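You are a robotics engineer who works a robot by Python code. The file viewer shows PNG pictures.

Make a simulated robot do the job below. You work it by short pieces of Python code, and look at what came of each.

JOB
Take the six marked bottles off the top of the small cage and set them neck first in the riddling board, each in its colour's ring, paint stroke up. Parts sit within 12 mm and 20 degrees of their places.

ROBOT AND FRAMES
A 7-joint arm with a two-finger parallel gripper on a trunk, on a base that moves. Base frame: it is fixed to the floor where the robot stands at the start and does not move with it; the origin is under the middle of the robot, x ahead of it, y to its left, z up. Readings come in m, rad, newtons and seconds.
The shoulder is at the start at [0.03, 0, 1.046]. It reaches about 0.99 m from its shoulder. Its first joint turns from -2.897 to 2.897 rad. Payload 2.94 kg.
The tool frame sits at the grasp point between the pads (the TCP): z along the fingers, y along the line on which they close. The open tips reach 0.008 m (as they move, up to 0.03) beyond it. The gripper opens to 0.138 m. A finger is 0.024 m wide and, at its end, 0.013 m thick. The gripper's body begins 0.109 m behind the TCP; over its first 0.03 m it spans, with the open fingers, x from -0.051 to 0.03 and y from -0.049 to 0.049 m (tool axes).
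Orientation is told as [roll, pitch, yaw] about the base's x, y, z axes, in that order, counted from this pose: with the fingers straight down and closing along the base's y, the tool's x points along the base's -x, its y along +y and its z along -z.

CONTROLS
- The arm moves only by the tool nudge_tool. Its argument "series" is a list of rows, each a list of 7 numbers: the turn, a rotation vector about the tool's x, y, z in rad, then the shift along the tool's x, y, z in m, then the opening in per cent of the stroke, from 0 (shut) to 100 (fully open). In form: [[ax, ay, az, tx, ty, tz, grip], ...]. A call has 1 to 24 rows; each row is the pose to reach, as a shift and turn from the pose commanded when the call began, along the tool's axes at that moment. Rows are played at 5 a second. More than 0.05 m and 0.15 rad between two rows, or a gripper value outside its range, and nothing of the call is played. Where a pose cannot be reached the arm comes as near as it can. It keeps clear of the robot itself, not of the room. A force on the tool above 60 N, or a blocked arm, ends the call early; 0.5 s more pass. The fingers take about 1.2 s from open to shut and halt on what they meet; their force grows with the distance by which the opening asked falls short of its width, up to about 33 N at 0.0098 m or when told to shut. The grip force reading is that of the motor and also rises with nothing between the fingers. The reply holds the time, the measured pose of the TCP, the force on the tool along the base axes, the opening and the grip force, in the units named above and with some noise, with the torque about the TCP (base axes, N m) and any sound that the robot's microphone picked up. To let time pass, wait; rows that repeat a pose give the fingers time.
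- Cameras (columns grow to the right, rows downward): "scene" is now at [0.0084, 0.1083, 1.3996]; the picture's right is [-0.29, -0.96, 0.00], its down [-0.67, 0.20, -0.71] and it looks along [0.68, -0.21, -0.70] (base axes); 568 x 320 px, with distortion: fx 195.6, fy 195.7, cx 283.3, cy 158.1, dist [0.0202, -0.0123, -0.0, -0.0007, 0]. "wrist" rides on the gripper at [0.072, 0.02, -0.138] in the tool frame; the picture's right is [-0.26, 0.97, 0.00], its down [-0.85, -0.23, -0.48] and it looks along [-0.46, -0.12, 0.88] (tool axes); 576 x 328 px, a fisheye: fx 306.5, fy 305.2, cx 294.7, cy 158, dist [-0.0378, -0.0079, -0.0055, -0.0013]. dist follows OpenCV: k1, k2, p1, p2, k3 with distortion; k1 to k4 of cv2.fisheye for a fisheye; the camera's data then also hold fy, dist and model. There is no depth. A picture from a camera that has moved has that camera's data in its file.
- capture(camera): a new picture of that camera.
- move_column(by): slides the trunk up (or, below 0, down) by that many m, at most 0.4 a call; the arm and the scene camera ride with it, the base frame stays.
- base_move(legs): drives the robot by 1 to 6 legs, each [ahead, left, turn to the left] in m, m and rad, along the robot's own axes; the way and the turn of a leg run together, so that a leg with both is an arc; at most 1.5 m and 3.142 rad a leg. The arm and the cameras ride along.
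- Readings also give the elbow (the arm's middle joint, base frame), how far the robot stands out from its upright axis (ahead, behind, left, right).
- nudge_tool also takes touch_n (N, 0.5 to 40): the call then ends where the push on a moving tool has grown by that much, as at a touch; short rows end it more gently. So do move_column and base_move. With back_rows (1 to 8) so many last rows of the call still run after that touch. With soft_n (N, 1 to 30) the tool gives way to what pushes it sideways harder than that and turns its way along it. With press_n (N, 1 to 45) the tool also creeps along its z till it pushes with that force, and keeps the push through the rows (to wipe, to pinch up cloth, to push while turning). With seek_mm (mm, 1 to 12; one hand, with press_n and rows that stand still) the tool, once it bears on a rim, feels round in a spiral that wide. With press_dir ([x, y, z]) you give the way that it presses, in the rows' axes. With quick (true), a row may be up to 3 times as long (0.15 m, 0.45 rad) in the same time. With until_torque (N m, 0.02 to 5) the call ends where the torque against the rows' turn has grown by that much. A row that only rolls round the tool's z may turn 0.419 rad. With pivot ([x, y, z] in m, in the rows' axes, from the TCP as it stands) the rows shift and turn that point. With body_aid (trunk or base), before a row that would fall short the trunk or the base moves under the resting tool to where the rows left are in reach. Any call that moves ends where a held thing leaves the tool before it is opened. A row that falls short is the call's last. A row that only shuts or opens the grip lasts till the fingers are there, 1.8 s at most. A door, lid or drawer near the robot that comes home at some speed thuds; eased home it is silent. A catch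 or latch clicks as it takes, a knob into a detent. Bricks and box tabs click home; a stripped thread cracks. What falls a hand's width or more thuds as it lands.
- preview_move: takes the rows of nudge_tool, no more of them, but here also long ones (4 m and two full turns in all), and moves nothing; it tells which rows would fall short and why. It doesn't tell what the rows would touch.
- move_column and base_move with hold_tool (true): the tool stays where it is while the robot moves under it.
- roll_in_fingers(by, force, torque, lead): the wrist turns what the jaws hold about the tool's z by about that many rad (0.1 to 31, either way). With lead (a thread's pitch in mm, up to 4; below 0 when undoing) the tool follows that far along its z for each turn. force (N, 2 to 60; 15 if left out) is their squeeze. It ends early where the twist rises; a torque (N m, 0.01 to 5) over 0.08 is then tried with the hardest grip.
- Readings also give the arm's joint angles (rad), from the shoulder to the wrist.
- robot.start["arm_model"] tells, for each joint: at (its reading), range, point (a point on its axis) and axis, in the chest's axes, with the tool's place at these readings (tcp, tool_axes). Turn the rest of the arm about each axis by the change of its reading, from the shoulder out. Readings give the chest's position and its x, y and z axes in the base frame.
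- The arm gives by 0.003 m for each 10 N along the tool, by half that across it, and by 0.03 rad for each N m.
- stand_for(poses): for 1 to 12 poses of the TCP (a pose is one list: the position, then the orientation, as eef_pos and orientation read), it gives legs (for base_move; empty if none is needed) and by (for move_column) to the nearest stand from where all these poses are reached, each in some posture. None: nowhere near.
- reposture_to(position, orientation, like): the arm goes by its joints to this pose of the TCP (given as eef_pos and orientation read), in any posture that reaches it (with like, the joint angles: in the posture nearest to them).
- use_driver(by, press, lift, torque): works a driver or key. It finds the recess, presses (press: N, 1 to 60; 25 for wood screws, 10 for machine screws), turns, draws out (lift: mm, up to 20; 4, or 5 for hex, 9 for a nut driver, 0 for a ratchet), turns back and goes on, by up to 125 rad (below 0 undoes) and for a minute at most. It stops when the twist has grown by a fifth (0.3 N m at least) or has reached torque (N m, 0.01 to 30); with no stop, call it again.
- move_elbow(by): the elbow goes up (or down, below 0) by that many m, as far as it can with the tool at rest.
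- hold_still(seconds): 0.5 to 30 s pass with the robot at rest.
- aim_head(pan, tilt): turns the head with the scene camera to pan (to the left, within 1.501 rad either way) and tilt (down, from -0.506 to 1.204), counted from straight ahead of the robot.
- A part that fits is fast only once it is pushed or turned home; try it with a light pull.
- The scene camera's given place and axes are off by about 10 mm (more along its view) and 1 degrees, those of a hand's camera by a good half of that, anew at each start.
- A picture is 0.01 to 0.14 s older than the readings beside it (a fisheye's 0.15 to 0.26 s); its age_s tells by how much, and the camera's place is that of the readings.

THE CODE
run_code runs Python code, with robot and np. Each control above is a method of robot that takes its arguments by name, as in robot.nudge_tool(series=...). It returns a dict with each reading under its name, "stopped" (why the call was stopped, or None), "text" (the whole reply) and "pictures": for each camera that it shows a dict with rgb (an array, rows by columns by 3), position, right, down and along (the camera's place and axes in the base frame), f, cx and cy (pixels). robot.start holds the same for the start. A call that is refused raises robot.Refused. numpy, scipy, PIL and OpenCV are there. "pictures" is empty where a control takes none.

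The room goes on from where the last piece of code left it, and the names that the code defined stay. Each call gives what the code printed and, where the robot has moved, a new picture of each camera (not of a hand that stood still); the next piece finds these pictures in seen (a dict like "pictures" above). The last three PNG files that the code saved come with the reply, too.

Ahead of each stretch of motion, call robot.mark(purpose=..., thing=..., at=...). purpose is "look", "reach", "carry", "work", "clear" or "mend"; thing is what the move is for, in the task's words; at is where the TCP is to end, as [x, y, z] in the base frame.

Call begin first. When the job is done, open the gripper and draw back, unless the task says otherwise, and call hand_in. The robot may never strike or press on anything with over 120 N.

Request:
begin()

```text
The code runs in /workdir/runs/start0.
time_s: 0.0
eef_pos: [0.2492, -0.3797, 1.1447]
orientation: [0.001, -0.001, -0.001]
ft_force: [0.5, 0.3, -1.1]
torque: [0.0, 0.01, 0.01]
grip_width: 0.1381
grip_force: 0.0
joint angles: [1.021, 0.147, -0.028, 1.466, 0.003, 1.529, -1.049]
elbow: [0.0742, -0.072, 1.3962]
trunk travel left (down, up): [-0.266, 0.188]
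robot x, y, heading: [0.0031, 0.001, -0.002]
stands out: [0.301, 0.283, 0.283, 0.471]
chest position: [0.0002, 0.0001, 1.045]
chest axes: [[1.0, 0.0, 0.0], [0.0, 1.0, 0.0], [0.0, 0.0, 1.0]]
head pan, tilt: [-0.293, 0.778]
at 0 s; pictures: scene, wrist
```

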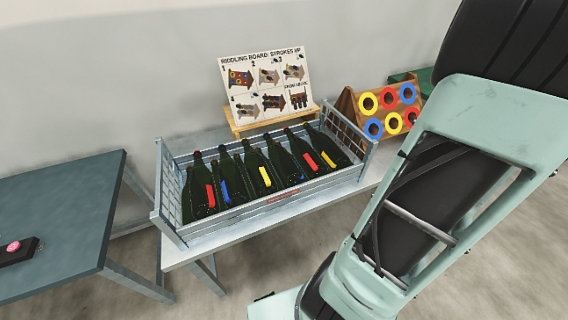

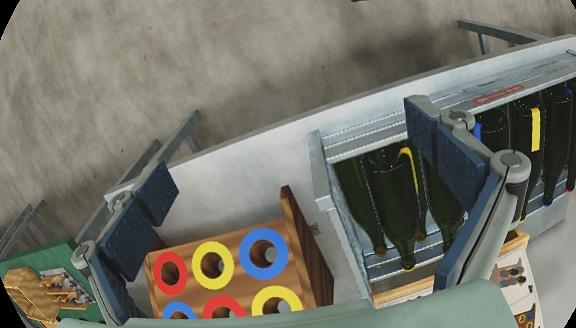

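```python
from PIL import Image
import cv2, json
print(robot.start.keys())
for k,v in robot.start.items():
    if k not in('pictures','text'): print(k,v)
for c,p in robot.start['pictures'].items():
    print(c,{k:v for k,v in p.items() if k!='rgb'})
def crop(p,x0,y0,x1,y1,s,name):
    im=Image.fromarray(p['rgb'][y0:y1,x0:x1]).resize(((x1-x0)*s,(y1-y0)*s),Image.BICUBIC); im.save(name)
P0=robot.start['pictures']
crop(P0['scene'],205,35,325,135,9,'a.png')
crop(P0['scene'],140,60,440,260,4,'b.png')
crop(P0['wrist'],0,0,576,328,2,'c.png')
```

```text
dict_keys(['stopped', 'text', 'time_s', 'eef_pos', 'orientation', 'ft_force', 'torque', 'grip_width', 'grip_force', 'joint angles', 'elbow', 'trunk travel left (down, up)', 'robot x, y, heading', 'stands out', 'chest position', 'chest axes', 'head pan, tilt', 'pictures', 'arm_model'])
stopped None
time_s 0.0
eef_pos [0.2492, -0.3797, 1.1447]
orientation [0.001, -0.001, -0.001]
ft_force [0.5, 0.3, -1.1]
torque [0.0, 0.01, 0.01]
grip_width 0.1381
grip_force 0.0
joint angles [1.021, 0.147, -0.028, 1.466, 0.003, 1.529, -1.049]
elbow [0.0742, -0.072, 1.3962]
trunk travel left (down, up) [-0.266, 0.188]
robot x, y, heading [0.0031, 0.001, -0.002]
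stands out [0.301, 0.283, 0.283, 0.471]
chest position [0.0002, 0.0001, 1.045]
chest axes [[1.0, 0.0, 0.0], [0.0, 1.0, 0.0], [0.0, 0.0, 1.0]]
head pan, tilt [-0.293, 0.778]
arm_model {'at': [1.02084, 0.14678, -0.02775, 1.46625, 0.00401, 1.52856, -1.04842], 'range': [[-2.86234, 2.86234], [-1.46608, 2.05949], [-2.56563, 2.56563], [0.03491, 2.56563], [-2.86234, 2.86234], [-2.00713, 2.00713], [-3.00197, 3.00197]], 'point': [[0.03, 0.0, -0.14], [0.03, 0.0, 0.0], [0.0383, -0.0135, 0.1068], [0.0744, -0.0742, 0.3511], [0.1311, -0.1724, 0.3806], [0.2497, -0.3785, 0.3705], [0.2497, -0.3785, 0.3005]], 'axis': [[0.0, 0.0, -1.0], [0.8525, 0.5227, 0.0], [0.0765, -0.1248, 0.9892], [0.8665, 0.4991, -0.004], [0.4985, -0.8658, -0.0422], [0.8666, 0.499, 0.0], [0.0, 0.0, -1.0]], 'slides': [False, False, False, False, False, False, False], 'tcp': [0.2497, -0.3785, 0.0985], 'tool_axes': [[-1.0, -0.0001, 0.0], [-0.0001, 1.0, 0.0], [0.0, 0.0, -1.0]]}
scene {'position': array([0.0084, 0.1083, 1.3996]), 'right': array([-0.2884, -0.9575,  0.    ]), 'down': array([-0.6726,  0.2026, -0.7117]), 'along': array([ 0.6815, -0.2052, -0.7025]), 'f': 195.6, 'cx': 283.3, 'cy': 158.1, 'fy': 195.7, 'dist': array([ 0.0202, -0.0123, -0.    , -0.0007,  0.    ]), 'model': 'radial', 'age_s': 0.099}
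wrist {'position': array([ 0.1751, -0.3592,  1.2819]), 'right': array([0.2624, 0.965 , 0.    ]), 'down': array([ 0.8488, -0.2308,  0.4757]), 'along': array([ 0.459 , -0.1249, -0.8796]), 'f': 306.5, 'cx': 294.7, 'cy': 158.0, 'fy': 305.2, 'dist': array([-0.0378, -0.0079, -0.0055, -0.0013]), 'model': 'fisheye', 'age_s': 0.189}
at 0 s; pictures: a.png, b.png, c.png
```

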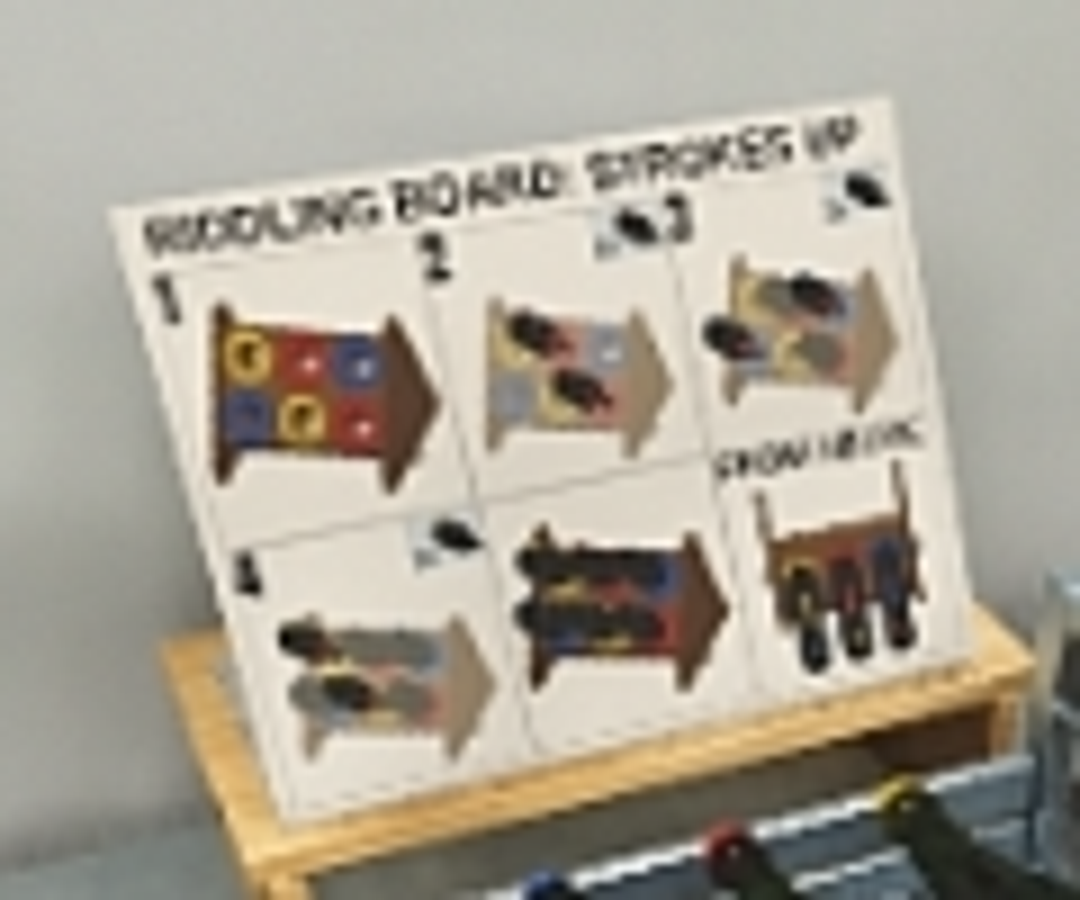

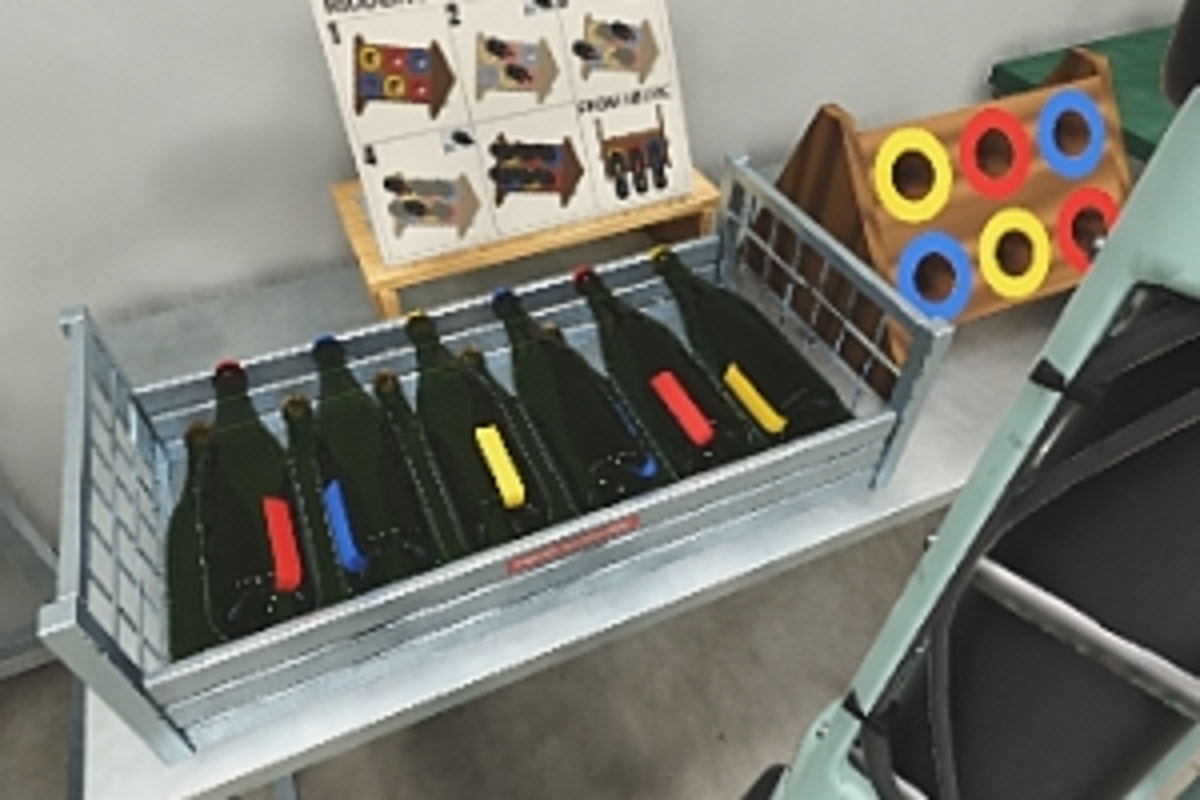

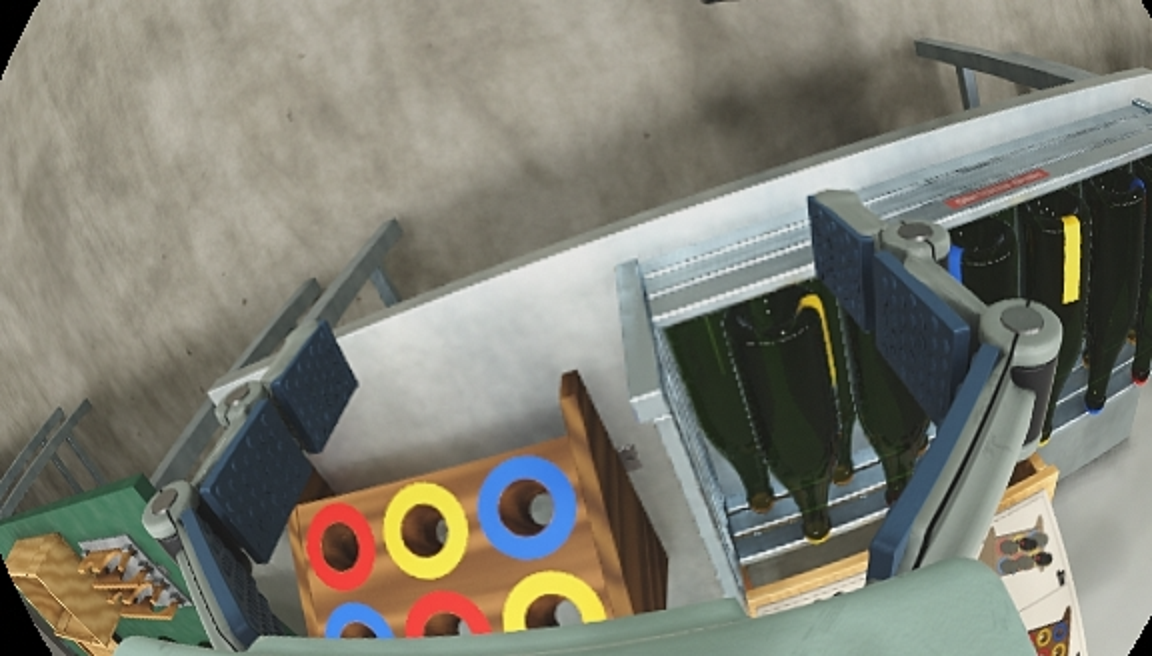

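```python
from scipy.spatial.transform import Rotation as Rot
from scipy.optimize import least_squares
np.set_printoptions(precision=4,suppress=True,linewidth=150)
def Kof(p): return np.array([[p['f'],0,p['cx']],[0,p['fy'],p['cy']],[0,0,1.]])
def Rof(p):
    M=np.array([p['right'],p['down'],p['along']]).T
    u,s,vt=np.linalg.svd(M); return u@vt
def ray(p,u,v):
    pt=np.array([[[u,v]]],float)
    if p['model']=='fisheye': n=cv2.fisheye.undistortPoints(pt,Kof(p),np.array(p['dist'][:4],float))[0,0]
    else: n=cv2.undistortPoints(pt,Kof(p),np.array(p['dist'],float))[0,0]
    d=Rof(p)@np.array([n[0],n[1],1.]); return d/np.linalg.norm(d)
def proj(p,X):
    X=np.atleast_2d(np.array(X,float)); Xc=(X-p['position'])@Rof(p)
    if p['model']=='fisheye':
        r=np.hypot(Xc[:,0],Xc[:,1])+1e-12; th=np.arctan2(r,Xc[:,2]); k=p['dist']
        td=th*(1+k[0]*th**2+k[1]*th**4+k[2]*th**6+k[3]*th**8)
        return np.c_[p['cx']+p['f']*td*Xc[:,0]/r,p['cy']+p['fy']*td*Xc[:,1]/r]
    x=Xc[:,0]/Xc[:,2]; y=Xc[:,1]/Xc[:,2]; k1,k2,p1,p2,k3=p['dist']; r2=x*x+y*y
    s=1+k1*r2+k2*r2**2+k3*r2**3
    return np.c_[p['cx']+p['f']*(x*s+2*p1*x*y+p2*(r2+2*x*x)),p['cy']+p['fy']*(y*s+p1*(r2+2*y*y)+2*p2*x*y)]
def tri(obs):
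    A=np.zeros((3,3));b=np.zeros(3);L=[]
    for p,u,v in obs:
        d=ray(p,u,v);M=np.eye(3)-np.outer(d,d);A+=M;b+=M@p['position'];L.append((M,p['position']))
    X=np.linalg.solve(A,b); return X,[round(float(np.linalg.norm(M@(X-o))),4) for M,o in L]
def onz(p,u,v,z):
    d=ray(p,u,v); return p['position']+d*(z-p['position'][2])/d[2]
def avg(cam,n=8):
    ims=[];ps=[]
    for i in range(n):
        r=robot.capture(camera=cam); p=r['pictures'][cam]; ims.append(p['rgb'].astype(float)); ps.append(p)
    q=dict(p); q['rgb']=np.clip(np.mean(ims,0)+.5,0,255).astype(np.uint8); q['f32']=np.mean(ims,0)
    for k in('position','right','down','along'): q[k]=np.mean([a[k] for a in ps],0)
    return q
def crop(p,x0,y0,x1,y1,s,name,gamma=1.0,pts=None,lines=None,grid=0):
    a=p.get('f32',p['rgb']).astype(np.float32)[y0:y1,x0:x1]
    a=255*(np.clip(a,0,255)/255)**gamma
    im=np.clip(cv2.resize(a,None,fx=s,fy=s,interpolation=cv2.INTER_CUBIC),0,255).astype(np.uint8).copy()
    T=lambda q:(int(round((q[0]-x0+.5)*s-.5)),int(round((q[1]-y0+.5)*s-.5)))
    if grid:
        for x in range((x0//grid+1)*grid,x1,grid):
            cv2.line(im,(T((x,0))[0],0),(T((x,0))[0],8),(255,0,255),1); cv2.putText(im,str(x),(T((x,0))[0]-12,20),0,.4,(255,0,255),1)
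            for y in range((y0//grid+1)*grid,y1,grid): cv2.circle(im,T((x,y)),1,(255,0,255),-1)
        for y in range((y0//grid+1)*grid,y1,grid):
            cv2.line(im,(0,T((0,y))[1]),(8,T((0,y))[1]),(255,0,255),1); cv2.putText(im,str(y),(10,T((0,y))[1]+4),0,.4,(255,0,255),1)
    if pts is not None:
        for q in proj(p,pts): cv2.circle(im,T(q),2,(0,255,255),-1)
    if lines is not None:
        for L in lines:
            q=proj(p,L)
            for a_,b_ in zip(q[:-1],q[1:]):
                if np.abs(np.r_[a_,b_]).max()<3000: cv2.line(im,T(a_),T(b_),(0,255,255),1,cv2.LINE_AA)
    Image.fromarray(im).save(name)
S0=avg('scene');W0=avg('wrist')
print(S0['position'],W0['position'])
crop(S0,330,65,440,155,10,'a.png',grid=10)
crop(S0,150,110,370,250,6,'b.png',gamma=.6,grid=10)
crop(W0,130,120,460,328,4,'c.png',gamma=.7,grid=20)
```

```text
[0.0084 0.1083 1.3996] [ 0.1751 -0.3592  1.2819]
at 0 s; pictures: a.png, b.png, c.png
```

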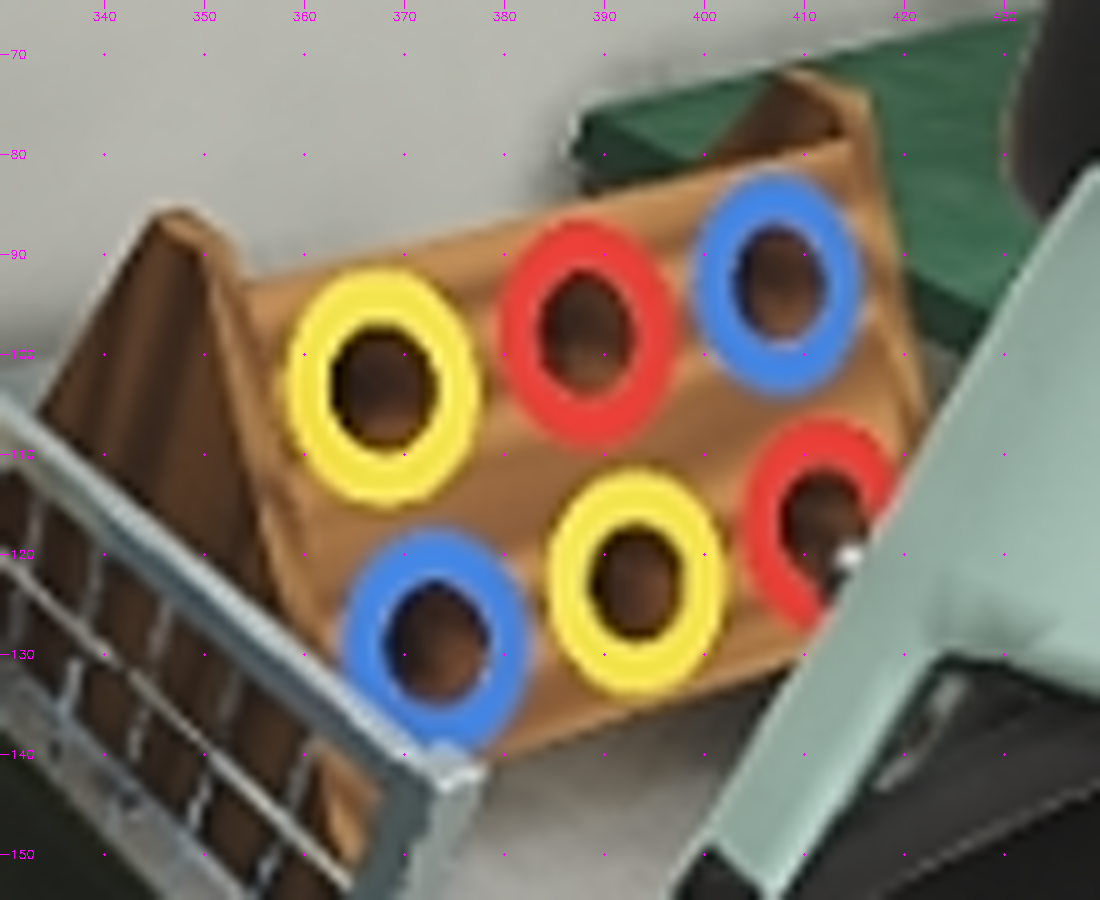

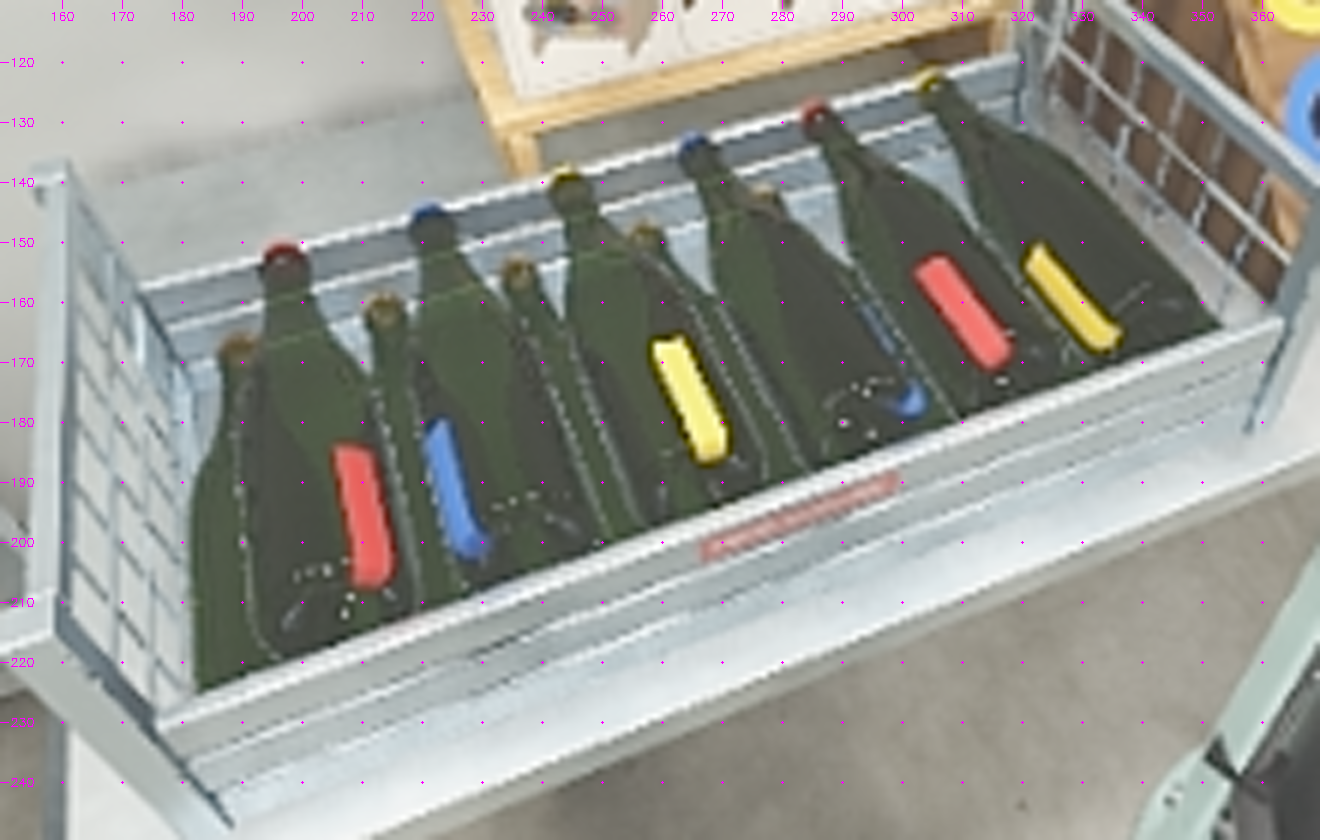

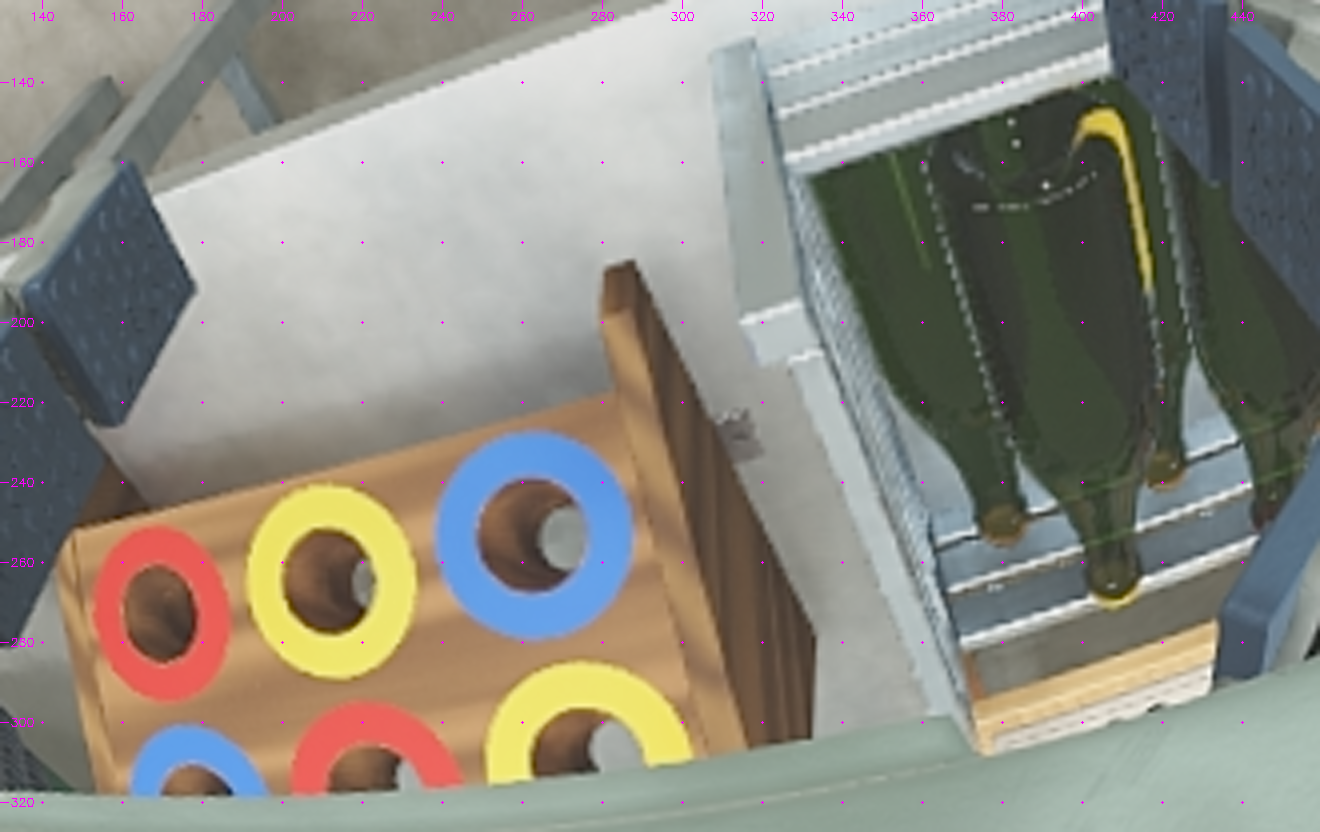

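```python
crop(W0,440,20,576,260,5,'c.png',gamma=.7,grid=20)
pairs={'LB':((373.2,128.7),(262.7,253)),'LY':((393.2,122.8),(211.8,264.6)),'LR':((411.9,117.3),(169.4,272.6)),
'UY':((367.9,103.2),(276.5,310)),'UR':((388.2,97.9),(224,319)),'UB':((407.3,92.9),(179,322)),
'capY6':((304.7,123),(407.5,265)),'strokeY6 end':((322.3,152),(416,192)),'post top':((374,141),(324,204))}
for k,(a,b) in pairs.items(): print(k,*tri([(S0,*a),(W0,*b)]))
```

```text
LB [ 0.6479 -0.5606  0.805 ] [0.0062, 0.0062]
LY [ 0.6737 -0.7054  0.7943] [0.0066, 0.0066]
LR [ 0.7036 -0.8604  0.7801] [0.0072, 0.0072]
UY [ 0.7385 -0.5541  0.9028] [0.0027, 0.0027]
UR [ 0.7704 -0.7014  0.894 ] [0.0016, 0.0016]
UB [ 0.8132 -0.8697  0.8756] [0.0032, 0.0032]
capY6 [ 0.778  -0.2388  0.8202] [0.0042, 0.0042]
strokeY6 end [ 0.5363 -0.2218  0.8409] [0.0013, 0.0013]
post top [ 0.4569 -0.3887  0.9193] [0.0048, 0.0048]
at 0 s; pictures: c.png
```

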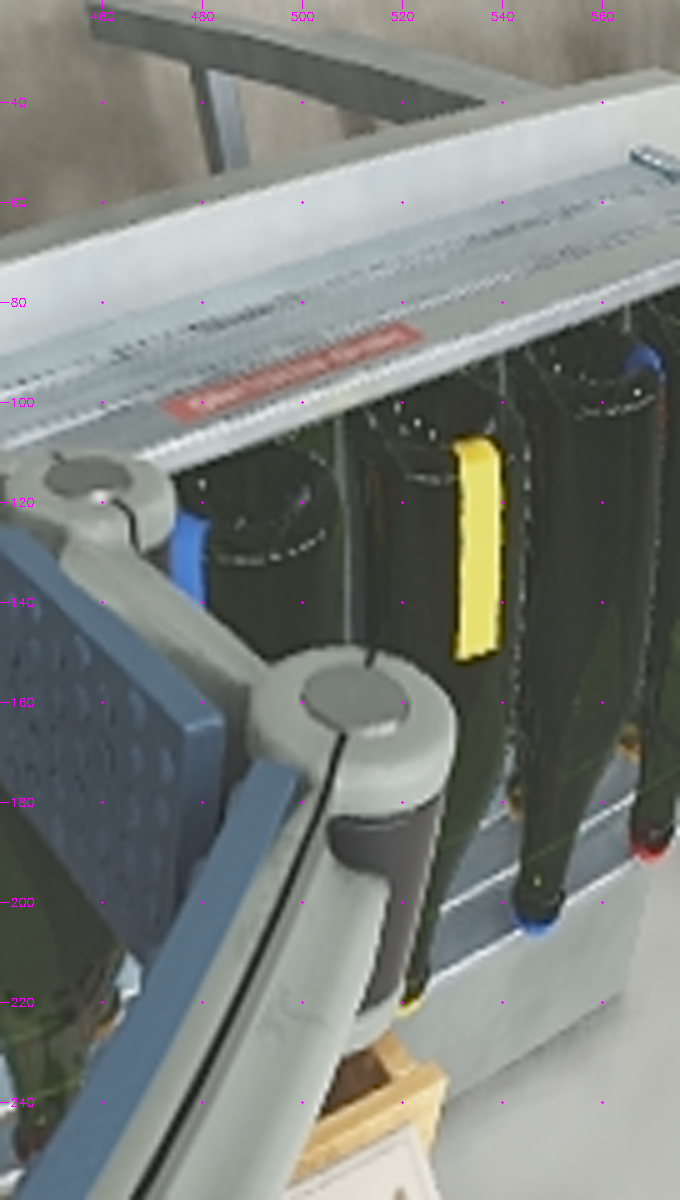

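```python
pairs.update({'capR1':((196.7,152.5),(569.5,187.5)),'capB2':((221,146),(547,203)),'capY3':((244,140),(520,219)),
'Y3 far':((261,166.3),(535,151)),'Y3 near':((268,186.5),(534.5,107.5)),'label L':((266.5,201.5),(523,85.5)),'label R':((299,190),(474,102)),
'cage foot L':((188,247),(566,50)),'frontwall top R':((362.5,163),(327,160)),'backwall top R':((319,119.5),(370,279.5))})
for k,(a,b) in pairs.items(): print(k,*tri([(S0,*a),(W0,*b)]))
print(robot.start['text'])
```

```text
LB [ 0.6479 -0.5606  0.805 ] [0.0062, 0.0062]
LY [ 0.6737 -0.7054  0.7943] [0.0066, 0.0066]
LR [ 0.7036 -0.8604  0.7801] [0.0072, 0.0072]
UY [ 0.7385 -0.5541  0.9028] [0.0027, 0.0027]
UR [ 0.7704 -0.7014  0.894 ] [0.0016, 0.0016]
UB [ 0.8132 -0.8697  0.8756] [0.0032, 0.0032]
capY6 [ 0.778  -0.2388  0.8202] [0.0042, 0.0042]
strokeY6 end [ 0.5363 -0.2218  0.8409] [0.0013, 0.0013]
post top [ 0.4569 -0.3887  0.9193] [0.0048, 0.0048]
capR1 [0.6953 0.2833 0.8349] [0.0011, 0.0011]
capB2 [0.7121 0.1829 0.8332] [0.002, 0.002]
capY3 [0.7256 0.0799 0.8331] [0.0025, 0.0025]
Y3 far [0.4969 0.0457 0.8769] [0.001, 0.001]
Y3 near [0.4069 0.0414 0.8673] [0.0017, 0.0017]
label L [0.3837 0.0545 0.8138] [0.0036, 0.0036]
label R [ 0.4012 -0.0726  0.8058] [0.0045, 0.0045]
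cage foot L [0.3478 0.3389 0.7185] [0.0046, 0.0046]
frontwall top R [ 0.4481 -0.3708  0.8103] [0.0072, 0.0072]
backwall top R [ 0.8128 -0.3354  0.8048] [0.0006, 0.0006]
time_s: 0.0
eef_pos: [0.2492, -0.3797, 1.1447]
orientation: [0.001, -0.001, -0.001]
ft_force: [0.5, 0.3, -1.1]
torque: [0.0, 0.01, 0.01]
grip_width: 0.1381
grip_force: 0.0
joint angles: [1.021, 0.147, -0.028, 1.466, 0.003, 1.529, -1.049]
elbow: [0.0742, -0.072, 1.3962]
trunk travel left (down, up): [-0.266, 0.188]
robot x, y, heading: [0.0031, 0.001, -0.002]
stands out: [0.301, 0.283, 0.283, 0.471]
chest position: [0.0002, 0.0001, 1.045]
chest axes: [[1.0, 0.0, 0.0], [0.0, 1.0, 0.0], [0.0, 0.0, 1.0]]
head pan, tilt: [-0.293, 0.778]
at 0 s; pictures: none, as the robot has not moved
```

```python
from scipy.ndimage import map_coordinates
def samp(p,uv):
    a=p.get('f32',p['rgb']).astype(float); uv=np.asarray(uv)
    return np.stack([map_coordinates(a[...,c],[uv[...,1],uv[...,0]],order=1,mode='nearest') for c in range(3)],-1)
def corr(p,e):
    q=dict(p);R=Rof(p);R2=R@Rot.from_rotvec(e[:3]).as_matrix()
    q['position']=p['position']+R@e[3:6];q['right'],q['down'],q['along']=R2.T; return q
def rays(p,uv):
    pt=np.asarray(uv,float).reshape(-1,1,2)
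    if p['model']=='fisheye': n=cv2.fisheye.undistortPoints(pt,Kof(p),np.array(p['dist'][:4],float))[:,0]
    else: n=cv2.undistortPoints(pt,Kof(p),np.array(p['dist'],float))[:,0]
    d=np.c_[n,np.ones(len(n))]@Rof(p).T; return d/np.linalg.norm(d,axis=1)[:,None]
def cmask(rgb,col):
    r,g,b=[rgb[...,i] for i in range(3)]
    if col=='R': return (r>150)&(r>1.9*g)&(g<1.25*b+8)
    if col=='Y': return (r>170)&(g>0.85*r)&(b<0.62*g)
    if col=='B': return (b>150)&(b>1.7*r)&(b>1.3*g)
def ring_edges(p,c,col,rmax,n=48):
    I=[];O=[]
    for a in np.linspace(0,2*np.pi,n,endpoint=False):
        d=np.array([np.cos(a),np.sin(a)]);t=np.arange(0,rmax,.1);uv=np.array(c)+t[:,None]*d
        s=samp(p,uv);m=cmask(s,col)
        if m.sum()<15: continue
        i0=np.argmax(m);i1=i0+np.argmax(~m[i0:])
        if i1-i0<15: continue
        cc=np.median(s[i0:i1],0)
        for L,i,sg in((I,i0,-1),(O,i1,1)):
            j=i+sg*18
            if j<0 or j>=len(t): continue
            if not(1<uv[j,0]<p['rgb'].shape[1]-2 and 1<uv[j,1]<p['rgb'].shape[0]-2): continue
            bg=s[j]
            if not(bg[0]>bg[1]*1.12 and bg[1]>bg[2]*0.95) or any(cmask(bg,k) for k in'RYB'): continue
            w=(s-bg)@(cc-bg)/((cc-bg)@(cc-bg))
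            k=i-sg*7
            while 0<k<len(t)-1 and w[k]>.5: k+=sg
            L.append(uv[k]-sg*.05*d)
    return np.array(I).reshape(-1,2),np.array(O).reshape(-1,2)
HOLES={'UY':(1,.5),'UR':(0,.5),'UB':(-1,.5),'LB':(1,-.5),'LY':(0,-.5),'LR':(-1,-.5)}
def bframe(b):
    yaw,sl=b[3],b[4]
    f=np.array([np.cos(yaw),np.sin(yaw),0]);l=np.array([-np.sin(yaw),np.cos(yaw),0]);z=np.array([0,0,1.])
    up=f*np.cos(sl)+z*np.sin(sl); nin=f*np.sin(sl)-z*np.cos(sl)
    return l,up,nin
def hole(b,k):
    l,up,nin=bframe(b);i,j=HOLES[k]; return b[:3]+l*i*b[5]+up*j*b[6]
RE=[]
for k in HOLES:
    RE.append((S0,'s',k,*ring_edges(S0,pairs[k][0],k[1],17)))
    c=pairs[k][1] if k[0]=='L' else {'UY':(274,305),'UR':(222,312),'UB':(179,315)}[k]
    RE.append((W0,'w',k,*ring_edges(W0,c,k[1],36)))
print([(r[1],r[2],len(r[3]),len(r[4])) for r in RE])
def ring_res(RE,E,b):
    out=[];l,up,nin=bframe(b)
    for p,cam,k,I,O in RE:
        q=corr(p,E[cam]);h=hole(b,k)
        for uv,r in((I,b[7]),(O,b[8])):
            if len(uv)==0: continue
            d=rays(q,uv);t=((h-q['position'])@nin)/(d@nin);X=q['position']+d*t[:,None]
            out.append((np.linalg.norm(X-h,axis=1)-r)/t*p['f'])
    return np.concatenate(out)
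keys=[k for k in pairs if k not in HOLES]
def res(x):
    E={'s':x[:6],'w':x[6:12]};b=x[12:21];X=dict(zip(keys,x[21:].reshape(-1,3)))
    o=[x[:3]/.012,x[3:6]/.008,x[6:9]/.007,x[9:12]/.005,ring_res(RE,E,b)/.6]
    s=corr(S0,E['s']);w=corr(W0,E['w'])
    for k in keys: o+=[(proj(s,X[k])[0]-pairs[k][0])/.8,(proj(w,X[k])[0]-pairs[k][1])/1.5]
    zs=np.array([X[k][2] for k in('capR1','capB2','capY3','capY6')]);o.append((zs-zs.mean())/.001)
    return np.concatenate(o)
x0=np.r_[np.zeros(12),.72,-.7,.84,.15,.8,.14,.13,.03,.06,np.ravel([tri([(S0,*pairs[k][0]),(W0,*pairs[k][1])])[0] for k in keys])]
sol=least_squares(res,x0,loss='soft_l1');x=sol.x
sd=np.sqrt(np.diag(np.linalg.inv(sol.jac.T@sol.jac)))
print(x[:6],x[6:12]);print(x[12:21],np.degrees(x[15:17]));print(sd[:21]);print(np.std(ring_res(RE,{'s':x[:6],'w':x[6:12]},x[12:21])))
for k,X in zip(keys,x[21:].reshape(-1,3)):print(k,X)
E={'s':x[:6],'w':x[6:12]};B=x[12:21]
for k in HOLES: print(k,hole(B,k))
```

```text
[('s', 'UY', 48, 46), ('w', 'UY', 24, 28), ('s', 'UR', 48, 44), ('w', 'UR', 30, 30), ('s', 'UB', 33, 48), ('w', 'UB', 23, 27), ('s', 'LB', 25, 34), ('w', 'LB', 27, 48), ('s', 'LY', 48, 48), ('w', 'LY', 40, 48), ('s', 'LR', 33, 31), ('w', 'LR', 48, 48)]
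[-0.0025  0.0005  0.0156  0.0076 -0.0014 -0.0183] [0.002  0.0051 0.0026 0.0023 0.0004 0.0036]
[ 0.6629 -0.6641  0.8829  0.1024  0.8724  0.1266  0.1265  0.0307  0.0555] [ 5.8673 49.9846]
[0.0067 0.0058 0.0057 0.0117 0.0058 0.013  0.0062 0.0046 0.0063 0.0057 0.0046 0.0066 0.017  0.0136 0.0139 0.0074 0.0071 0.0041 0.0041 0.001  0.0018]
0.3515433917964742
capY6 [ 0.7484 -0.24    0.8414]
strokeY6 end [ 0.5204 -0.2239  0.8563]
post top [ 0.4353 -0.3835  0.9391]
capR1 [0.6932 0.2807 0.8415]
capB2 [0.7061 0.1781 0.8415]
capY3 [0.7171 0.0744 0.8415]
Y3 far [0.4915 0.0413 0.8834]
Y3 near [0.4029 0.0381 0.8721]
label L [0.3801 0.0526 0.818 ]
label R [ 0.3945 -0.0756  0.8132]
cage foot L [0.3497 0.3459 0.7174]
frontwall top R [ 0.4311 -0.3672  0.8279]
backwall top R [ 0.7783 -0.3322  0.828 ]
UY [ 0.6904 -0.534   0.9313]
UR [ 0.7033 -0.66    0.9313]
UB [ 0.7163 -0.7859  0.9313]
LB [ 0.6095 -0.5423  0.8345]
LY [ 0.6224 -0.6683  0.8345]
LR [ 0.6354 -0.7942  0.8345]
at 0 s; pictures: none, as the robot has not moved
```

```python
R0=np.diag([-1.,1,-1])
def Rtool(o): return Rot.from_euler('xyz',o).as_matrix()@R0
def ori(R): return Rot.from_matrix(R@R0.T).as_euler('xyz')
st=robot.start;Rt=Rtool(st['orientation']);pt=np.array(st['eef_pos'])
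WT=dict(W0);WT['position']=Rt.T@(W0['position']-pt)
for k in('right','down','along'):WT[k]=Rt.T@W0[k]
print(WT['position'],Rof(WT).T)
crop(W0,390,85,550,300,5,'a.png',gamma=.7,grid=20)
crop(W0,60,150,200,328,6,'b.png',gamma=.7,grid=20)
```

```text
[ 0.074   0.0206 -0.1373] [[-0.2614  0.9652  0.0013]
 [-0.8495 -0.2295 -0.4751]
 [-0.4583 -0.1253  0.8799]]
at 0 s; pictures: a.png, b.png
```

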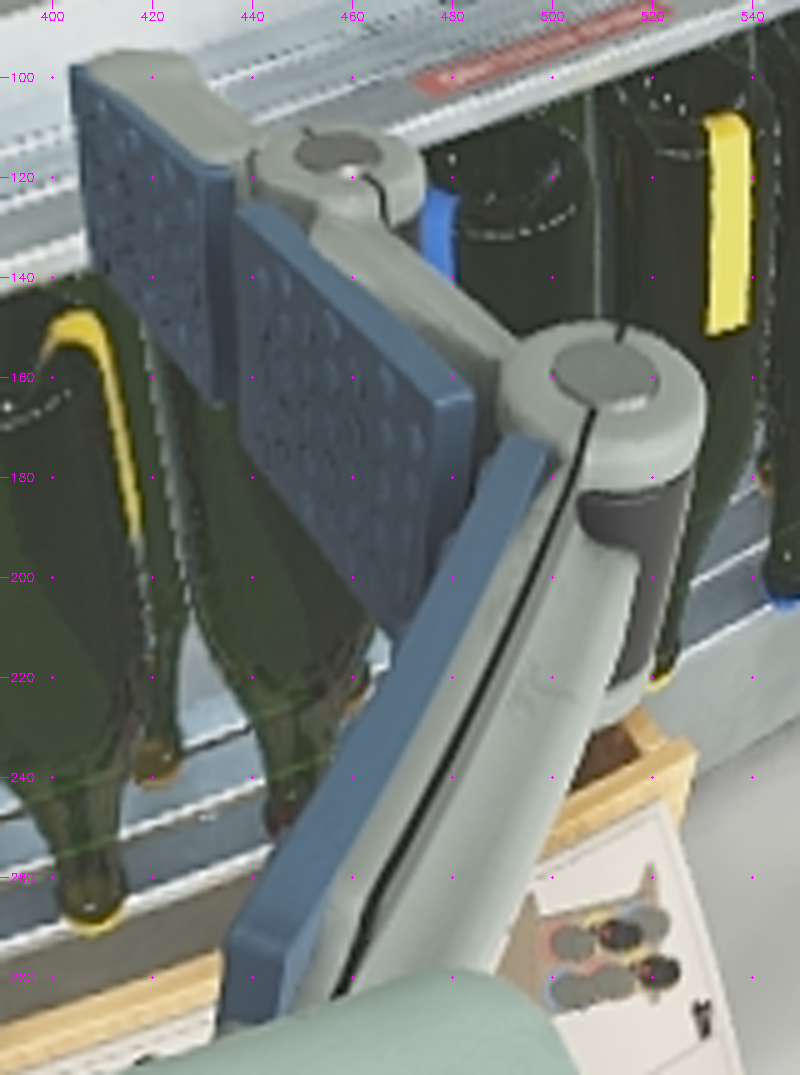

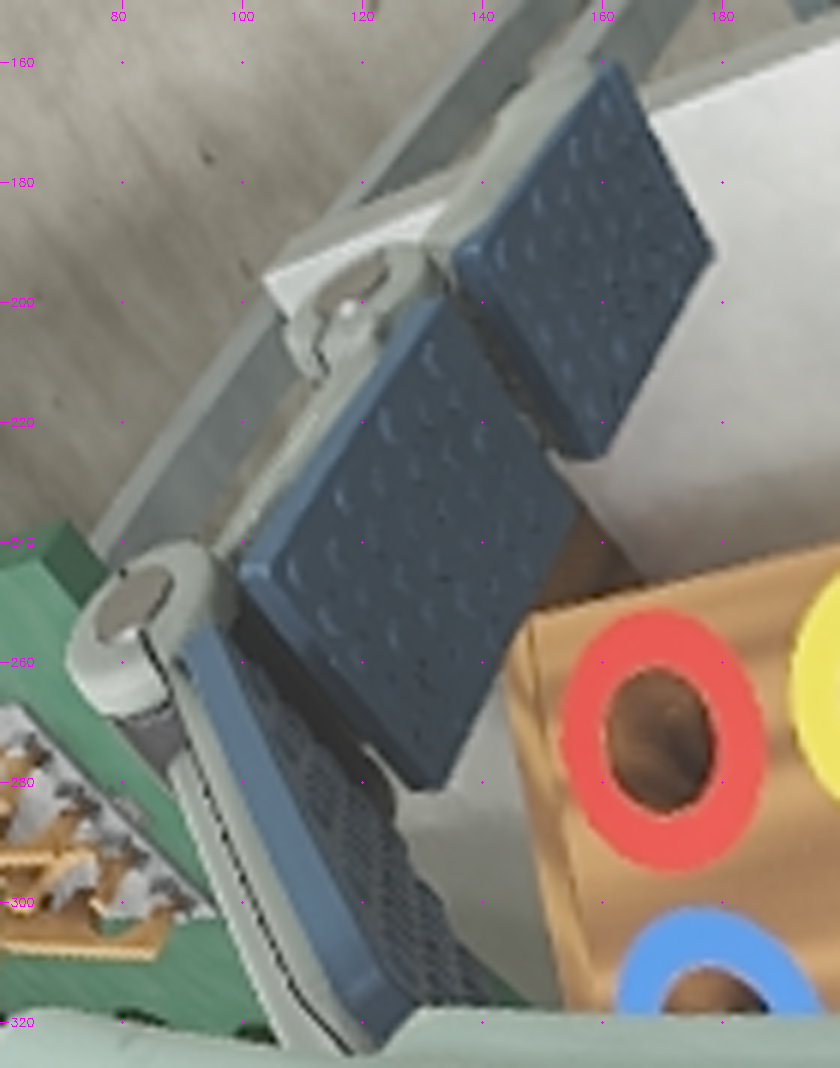

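```python
def onpl(p,u,v,ax,val):
    d=ray(p,u,v);return p['position']+d*(val-p['position'][ax])/d[ax]
print('left pads on y=-.069')
for q in[(163,160.5),(179,192),(160,226),(139,192),(134,200),(157,234),(133,281),(104,245)]:print(q,onpl(WT,*q,1,-.069))
print('right pads')
for q in[(403.5,98),(407,136),(431,119),(431,165),(437,127),(438,173),(477,165),(470,212)]:print(q,onpl(WT,*q,1,.069))
print('right side x=.012')
for n,q in[('tip in',(404,97.5)),('tip out',(424,95)),('k1 c',(457,115)),('k1 out',(474,117)),('k2 c',(510,159)),('k2 out',(530,163)),('k2 in',(490,162)),('prox0',(492,172)),('prox1',(436,271)),('mid out',(480,146))]:print(n,onpl(WT,*q,0,.012),onpl(WT,*q,0,.015))
for n,q in[('tip in',(163,160.5)),('tip out',(153,160)),('k1 c',(118,197)),('k1 out',(107,205)),('k2 c',(82,250)),('k2 out',(71,258))]:print(n,onpl(WT,*q,0,.012),onpl(WT,*q,0,.015))
```

```text
left pads on y=-.069
(163, 160.5) [ 0.0201 -0.069  -0.0005]
(179, 192) [-0.0014 -0.069  -0.0006]
(160, 226) [-0.0005 -0.069  -0.0321]
(139, 192) [ 0.0209 -0.069  -0.0325]
(134, 200) [ 0.0207 -0.069  -0.0387]
(157, 234) [-0.0011 -0.069  -0.0375]
(133, 281) [-0.     -0.069  -0.0694]
(104, 245) [ 0.0212 -0.069  -0.0696]
right pads
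(403.5, 98) [0.0103 0.069  0.0274]
(407, 136) [-0.0163  0.069   0.03  ]
(431, 119) [ 0.0136  0.069  -0.0147]
(431, 165) [-0.0139  0.069  -0.011 ]
(437, 127) [ 0.0124  0.069  -0.0215]
(438, 173) [-0.0129  0.069  -0.0207]
(477, 165) [ 0.0141  0.069  -0.0586]
(470, 212) [-0.0093  0.069  -0.0564]
right side x=.012
tip in [0.012  0.0682 0.0236] [0.015  0.0659 0.0158]
tip out [0.012  0.08   0.0208] [0.015  0.0771 0.0132]
k1 c [ 0.012   0.0838 -0.0136] [ 0.015   0.0808 -0.0196]
k1 out [ 0.012   0.0904 -0.0197] [ 0.015   0.0871 -0.0254]
k2 c [ 0.012   0.085  -0.0583] [ 0.015   0.0819 -0.0621]
k2 out [ 0.012   0.0912 -0.0643] [ 0.015   0.0878 -0.0679]
k2 in [ 0.012   0.0764 -0.0564] [ 0.015   0.0737 -0.0603]
prox0 [ 0.012   0.0737 -0.0622] [ 0.015   0.0711 -0.0659]
prox1 [ 0.012   0.0393 -0.0936] [ 0.015   0.0384 -0.0957]
mid out [ 0.012   0.0787 -0.0446] [ 0.015   0.0759 -0.0491]
tip in [ 0.012  -0.0825  0.02  ] [ 0.015  -0.0775  0.0124]
tip out [ 0.012  -0.0936  0.0259] [ 0.015  -0.0881  0.018 ]
k1 c [ 0.012  -0.101  -0.0148] [ 0.015  -0.0951 -0.0207]
k1 out [ 0.012  -0.1065 -0.0213] [ 0.015  -0.1003 -0.0269]
k2 c [ 0.012  -0.1008 -0.06  ] [ 0.015  -0.0949 -0.0637]
k2 out [ 0.012  -0.1065 -0.0655] [ 0.015  -0.1003 -0.069 ]
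at 0 s; pictures: none, as the robot has not moved
```

```python
rs=[robot.capture(camera='wrist') for i in range(10)]
print(rs[0].keys());
print(np.array([np.r_[r['eef_pos'],r['orientation'],r['ft_force'],r['torque']] for r in rs if 'eef_pos' in r]))
print(rs[0]['text'])
FL=[(162.5,159.5),(179,192),(160.5,226),(139,191.5),(134,199.5),(157,234),(133.5,281),(104,244.5)]
FR=[(403.5,97.5),(407,136),(431,119),(431,165),(437,126.5),(438,173),(477,165),(470,212)]
def fres(e,g):
    q=corr(WT,e);w,w2,z1,z2,z3,z4,y2=g;o=[]
    for s,F in((-1,FL),(1,FR)):
        X=[(w,s*.069,z1),(-w,s*.069,z1),(-w,s*.069,z2),(w,s*.069,z2),(w2,s*y2,z3),(-w2,s*y2,z3),(-w2,s*y2,z4),(w2,s*y2,z4)]
        if s==1: X=[X[0],X[1],X[3],X[2],X[4],X[5],X[7]];F=F[:7]
        o.append((proj(q,X)-np.array(F)).ravel())
    return np.concatenate(o)
def r2(x): return np.r_[fres(x[:6],x[6:])/1.0,x[:3]/.007,x[3:6]/.006,(x[6]-.012)/.0005,(x[8]-.008)/.001]
s2=least_squares(r2,np.r_[np.zeros(6),.012,.012,.008,-.025,-.03,-.065,.069],loss='soft_l1')
print(s2.x,np.sqrt(np.diag(np.linalg.inv(s2.jac.T@s2.jac))));print(fres(s2.x[:6],s2.x[6:]).round(1))
WC=corr(WT,s2.x[:6]);print(WC['position'])
for n,q in[('tip in',(404,97.5)),('tip out',(424,95)),('k1 c',(457,115)),('k1 out',(474,117)),('k2 c',(510,159)),('k2 out',(530,163)),('k2 in',(490,162)),('prox0',(492,172)),('prox1',(436,271)),('mid out',(480,146))]+[('tip in',(163,160.5)),('tip out',(153,160)),('k1 c',(118,197)),('k1 out',(107,205)),('k2 c',(82,250)),('k2 out',(71,258))]:print(n,onpl(WC,*q,0,.012),onpl(WC,*q,0,.014))
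```

```text
dict_keys(['stopped', 'text', 'taken', 'pictures'])
[]
taken
[ 0.0059  0.0056  0.0051  0.0057  0.0052  0.0023  0.0116  0.0114  0.008  -0.0252 -0.0319 -0.0647  0.0697] [0.0073 0.0071 0.0023 0.0012 0.0013 0.0012 0.0002 0.0003 0.001  0.0013 0.0013 0.0013 0.0005]
[-0.1 -0.3 -0.3 -0.6  0.3  0.2  0.7 -0.6 -0.4 -0.4 -1.5  0.4  0.1  0.6  0.5  0.1  0.4 -0.6  1.8  0.1 -2.   1.   0.7  0.7 -0.2 -0.6  0.6 -0.6 -1.2
  0.4]
[ 0.067   0.0246 -0.1377]
tip in [0.012  0.0684 0.006 ] [0.014  0.0668 0.0008]
tip out [0.012  0.0789 0.0034] [ 0.014   0.0769 -0.0017]
k1 c [ 0.012   0.0819 -0.0277] [ 0.014   0.0798 -0.0317]
k1 out [ 0.012   0.0877 -0.0332] [ 0.014   0.0854 -0.037 ]
k2 c [ 0.012   0.0825 -0.0678] [ 0.014   0.0804 -0.0703]
k2 out [ 0.012   0.0879 -0.0732] [ 0.014   0.0856 -0.0756]
k2 in [ 0.012   0.0748 -0.066 ] [ 0.014   0.073  -0.0686]
prox0 [ 0.012   0.0724 -0.0712] [ 0.014   0.0706 -0.0736]
prox1 [ 0.012   0.0416 -0.0989] [ 0.014   0.0409 -0.1003]
mid out [ 0.012   0.077  -0.0554] [ 0.014   0.0751 -0.0584]
tip in [ 0.012  -0.0668  0.0046] [ 0.014  -0.0635 -0.0006]
tip out [ 0.012  -0.0769  0.0101] [ 0.014  -0.0732  0.0047]
k1 c [ 0.012  -0.0836 -0.0267] [ 0.014  -0.0796 -0.0308]
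k1 out [ 0.012  -0.0885 -0.0326] [ 0.014  -0.0844 -0.0364]
k2 c [ 0.012  -0.0834 -0.0675] [ 0.014  -0.0795 -0.07  ]
k2 out [ 0.012  -0.0885 -0.0724] [ 0.014  -0.0844 -0.0748]
at 0 s; pictures: none, as the robot has not moved
```

```python
G=s2.x[6:]
def res2(x): return np.r_[res(x),fres(x[6:12],G)]
sol=least_squares(res2,sol.x,loss='soft_l1');x=sol.x
sd=np.sqrt(np.diag(np.linalg.inv(sol.jac.T@sol.jac)))
print(x[:6],x[6:12]);print(x[12:21],np.degrees(x[15:17]));print(sd[:21])
XP=dict(zip(keys,x[21:].reshape(-1,3)))
for k in XP:print(k,XP[k])
E={'s':x[:6],'w':x[6:12]};B=x[12:21]
for k in HOLES: print(k,hole(B,k))
crop(W0,185,220,310,320,10,'a.png',gamma=.7,grid=10)
crop(S0,215,45,320,130,11,'b.png',gamma=1.2)
```

```text
[-0.0032  0.0025  0.0178  0.0048 -0.0066 -0.0156] [0.0048 0.0042 0.0051 0.006  0.0051 0.0023]
[ 0.6627 -0.6606  0.8869  0.0986  0.871   0.1258  0.1258  0.0306  0.0552] [ 5.6489 49.9043]
[0.0055 0.004  0.0026 0.0094 0.0049 0.0093 0.0043 0.0034 0.0021 0.0006 0.0006 0.0003 0.012  0.0077 0.0098 0.0028 0.0055 0.0031 0.0031 0.0008 0.0014]
capY6 [ 0.7484 -0.239   0.8462]
strokeY6 end [ 0.5223 -0.2224  0.8609]
post top [ 0.4376 -0.3811  0.9429]
capR1 [0.6954 0.2788 0.8463]
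capB2 [0.7078 0.1768 0.8463]
capY3 [0.7184 0.0737 0.8463]
Y3 far [0.4942 0.0415 0.8882]
Y3 near [0.406  0.0386 0.8772]
label L [0.3833 0.053  0.8235]
label R [ 0.3973 -0.0744  0.8184]
cage foot L [0.3533 0.3442 0.7246]
frontwall top R [ 0.4332 -0.3647  0.8324]
backwall top R [ 0.7783 -0.3309  0.8323]
UY [ 0.6906 -0.5314  0.935 ]
UR [ 0.703  -0.6566  0.935 ]
UB [ 0.7154 -0.7818  0.935 ]
LB [ 0.61   -0.5394  0.8388]
LY [ 0.6224 -0.6646  0.8388]
LR [ 0.6348 -0.7898  0.8388]
at 0 s; pictures: a.png, b.png
```

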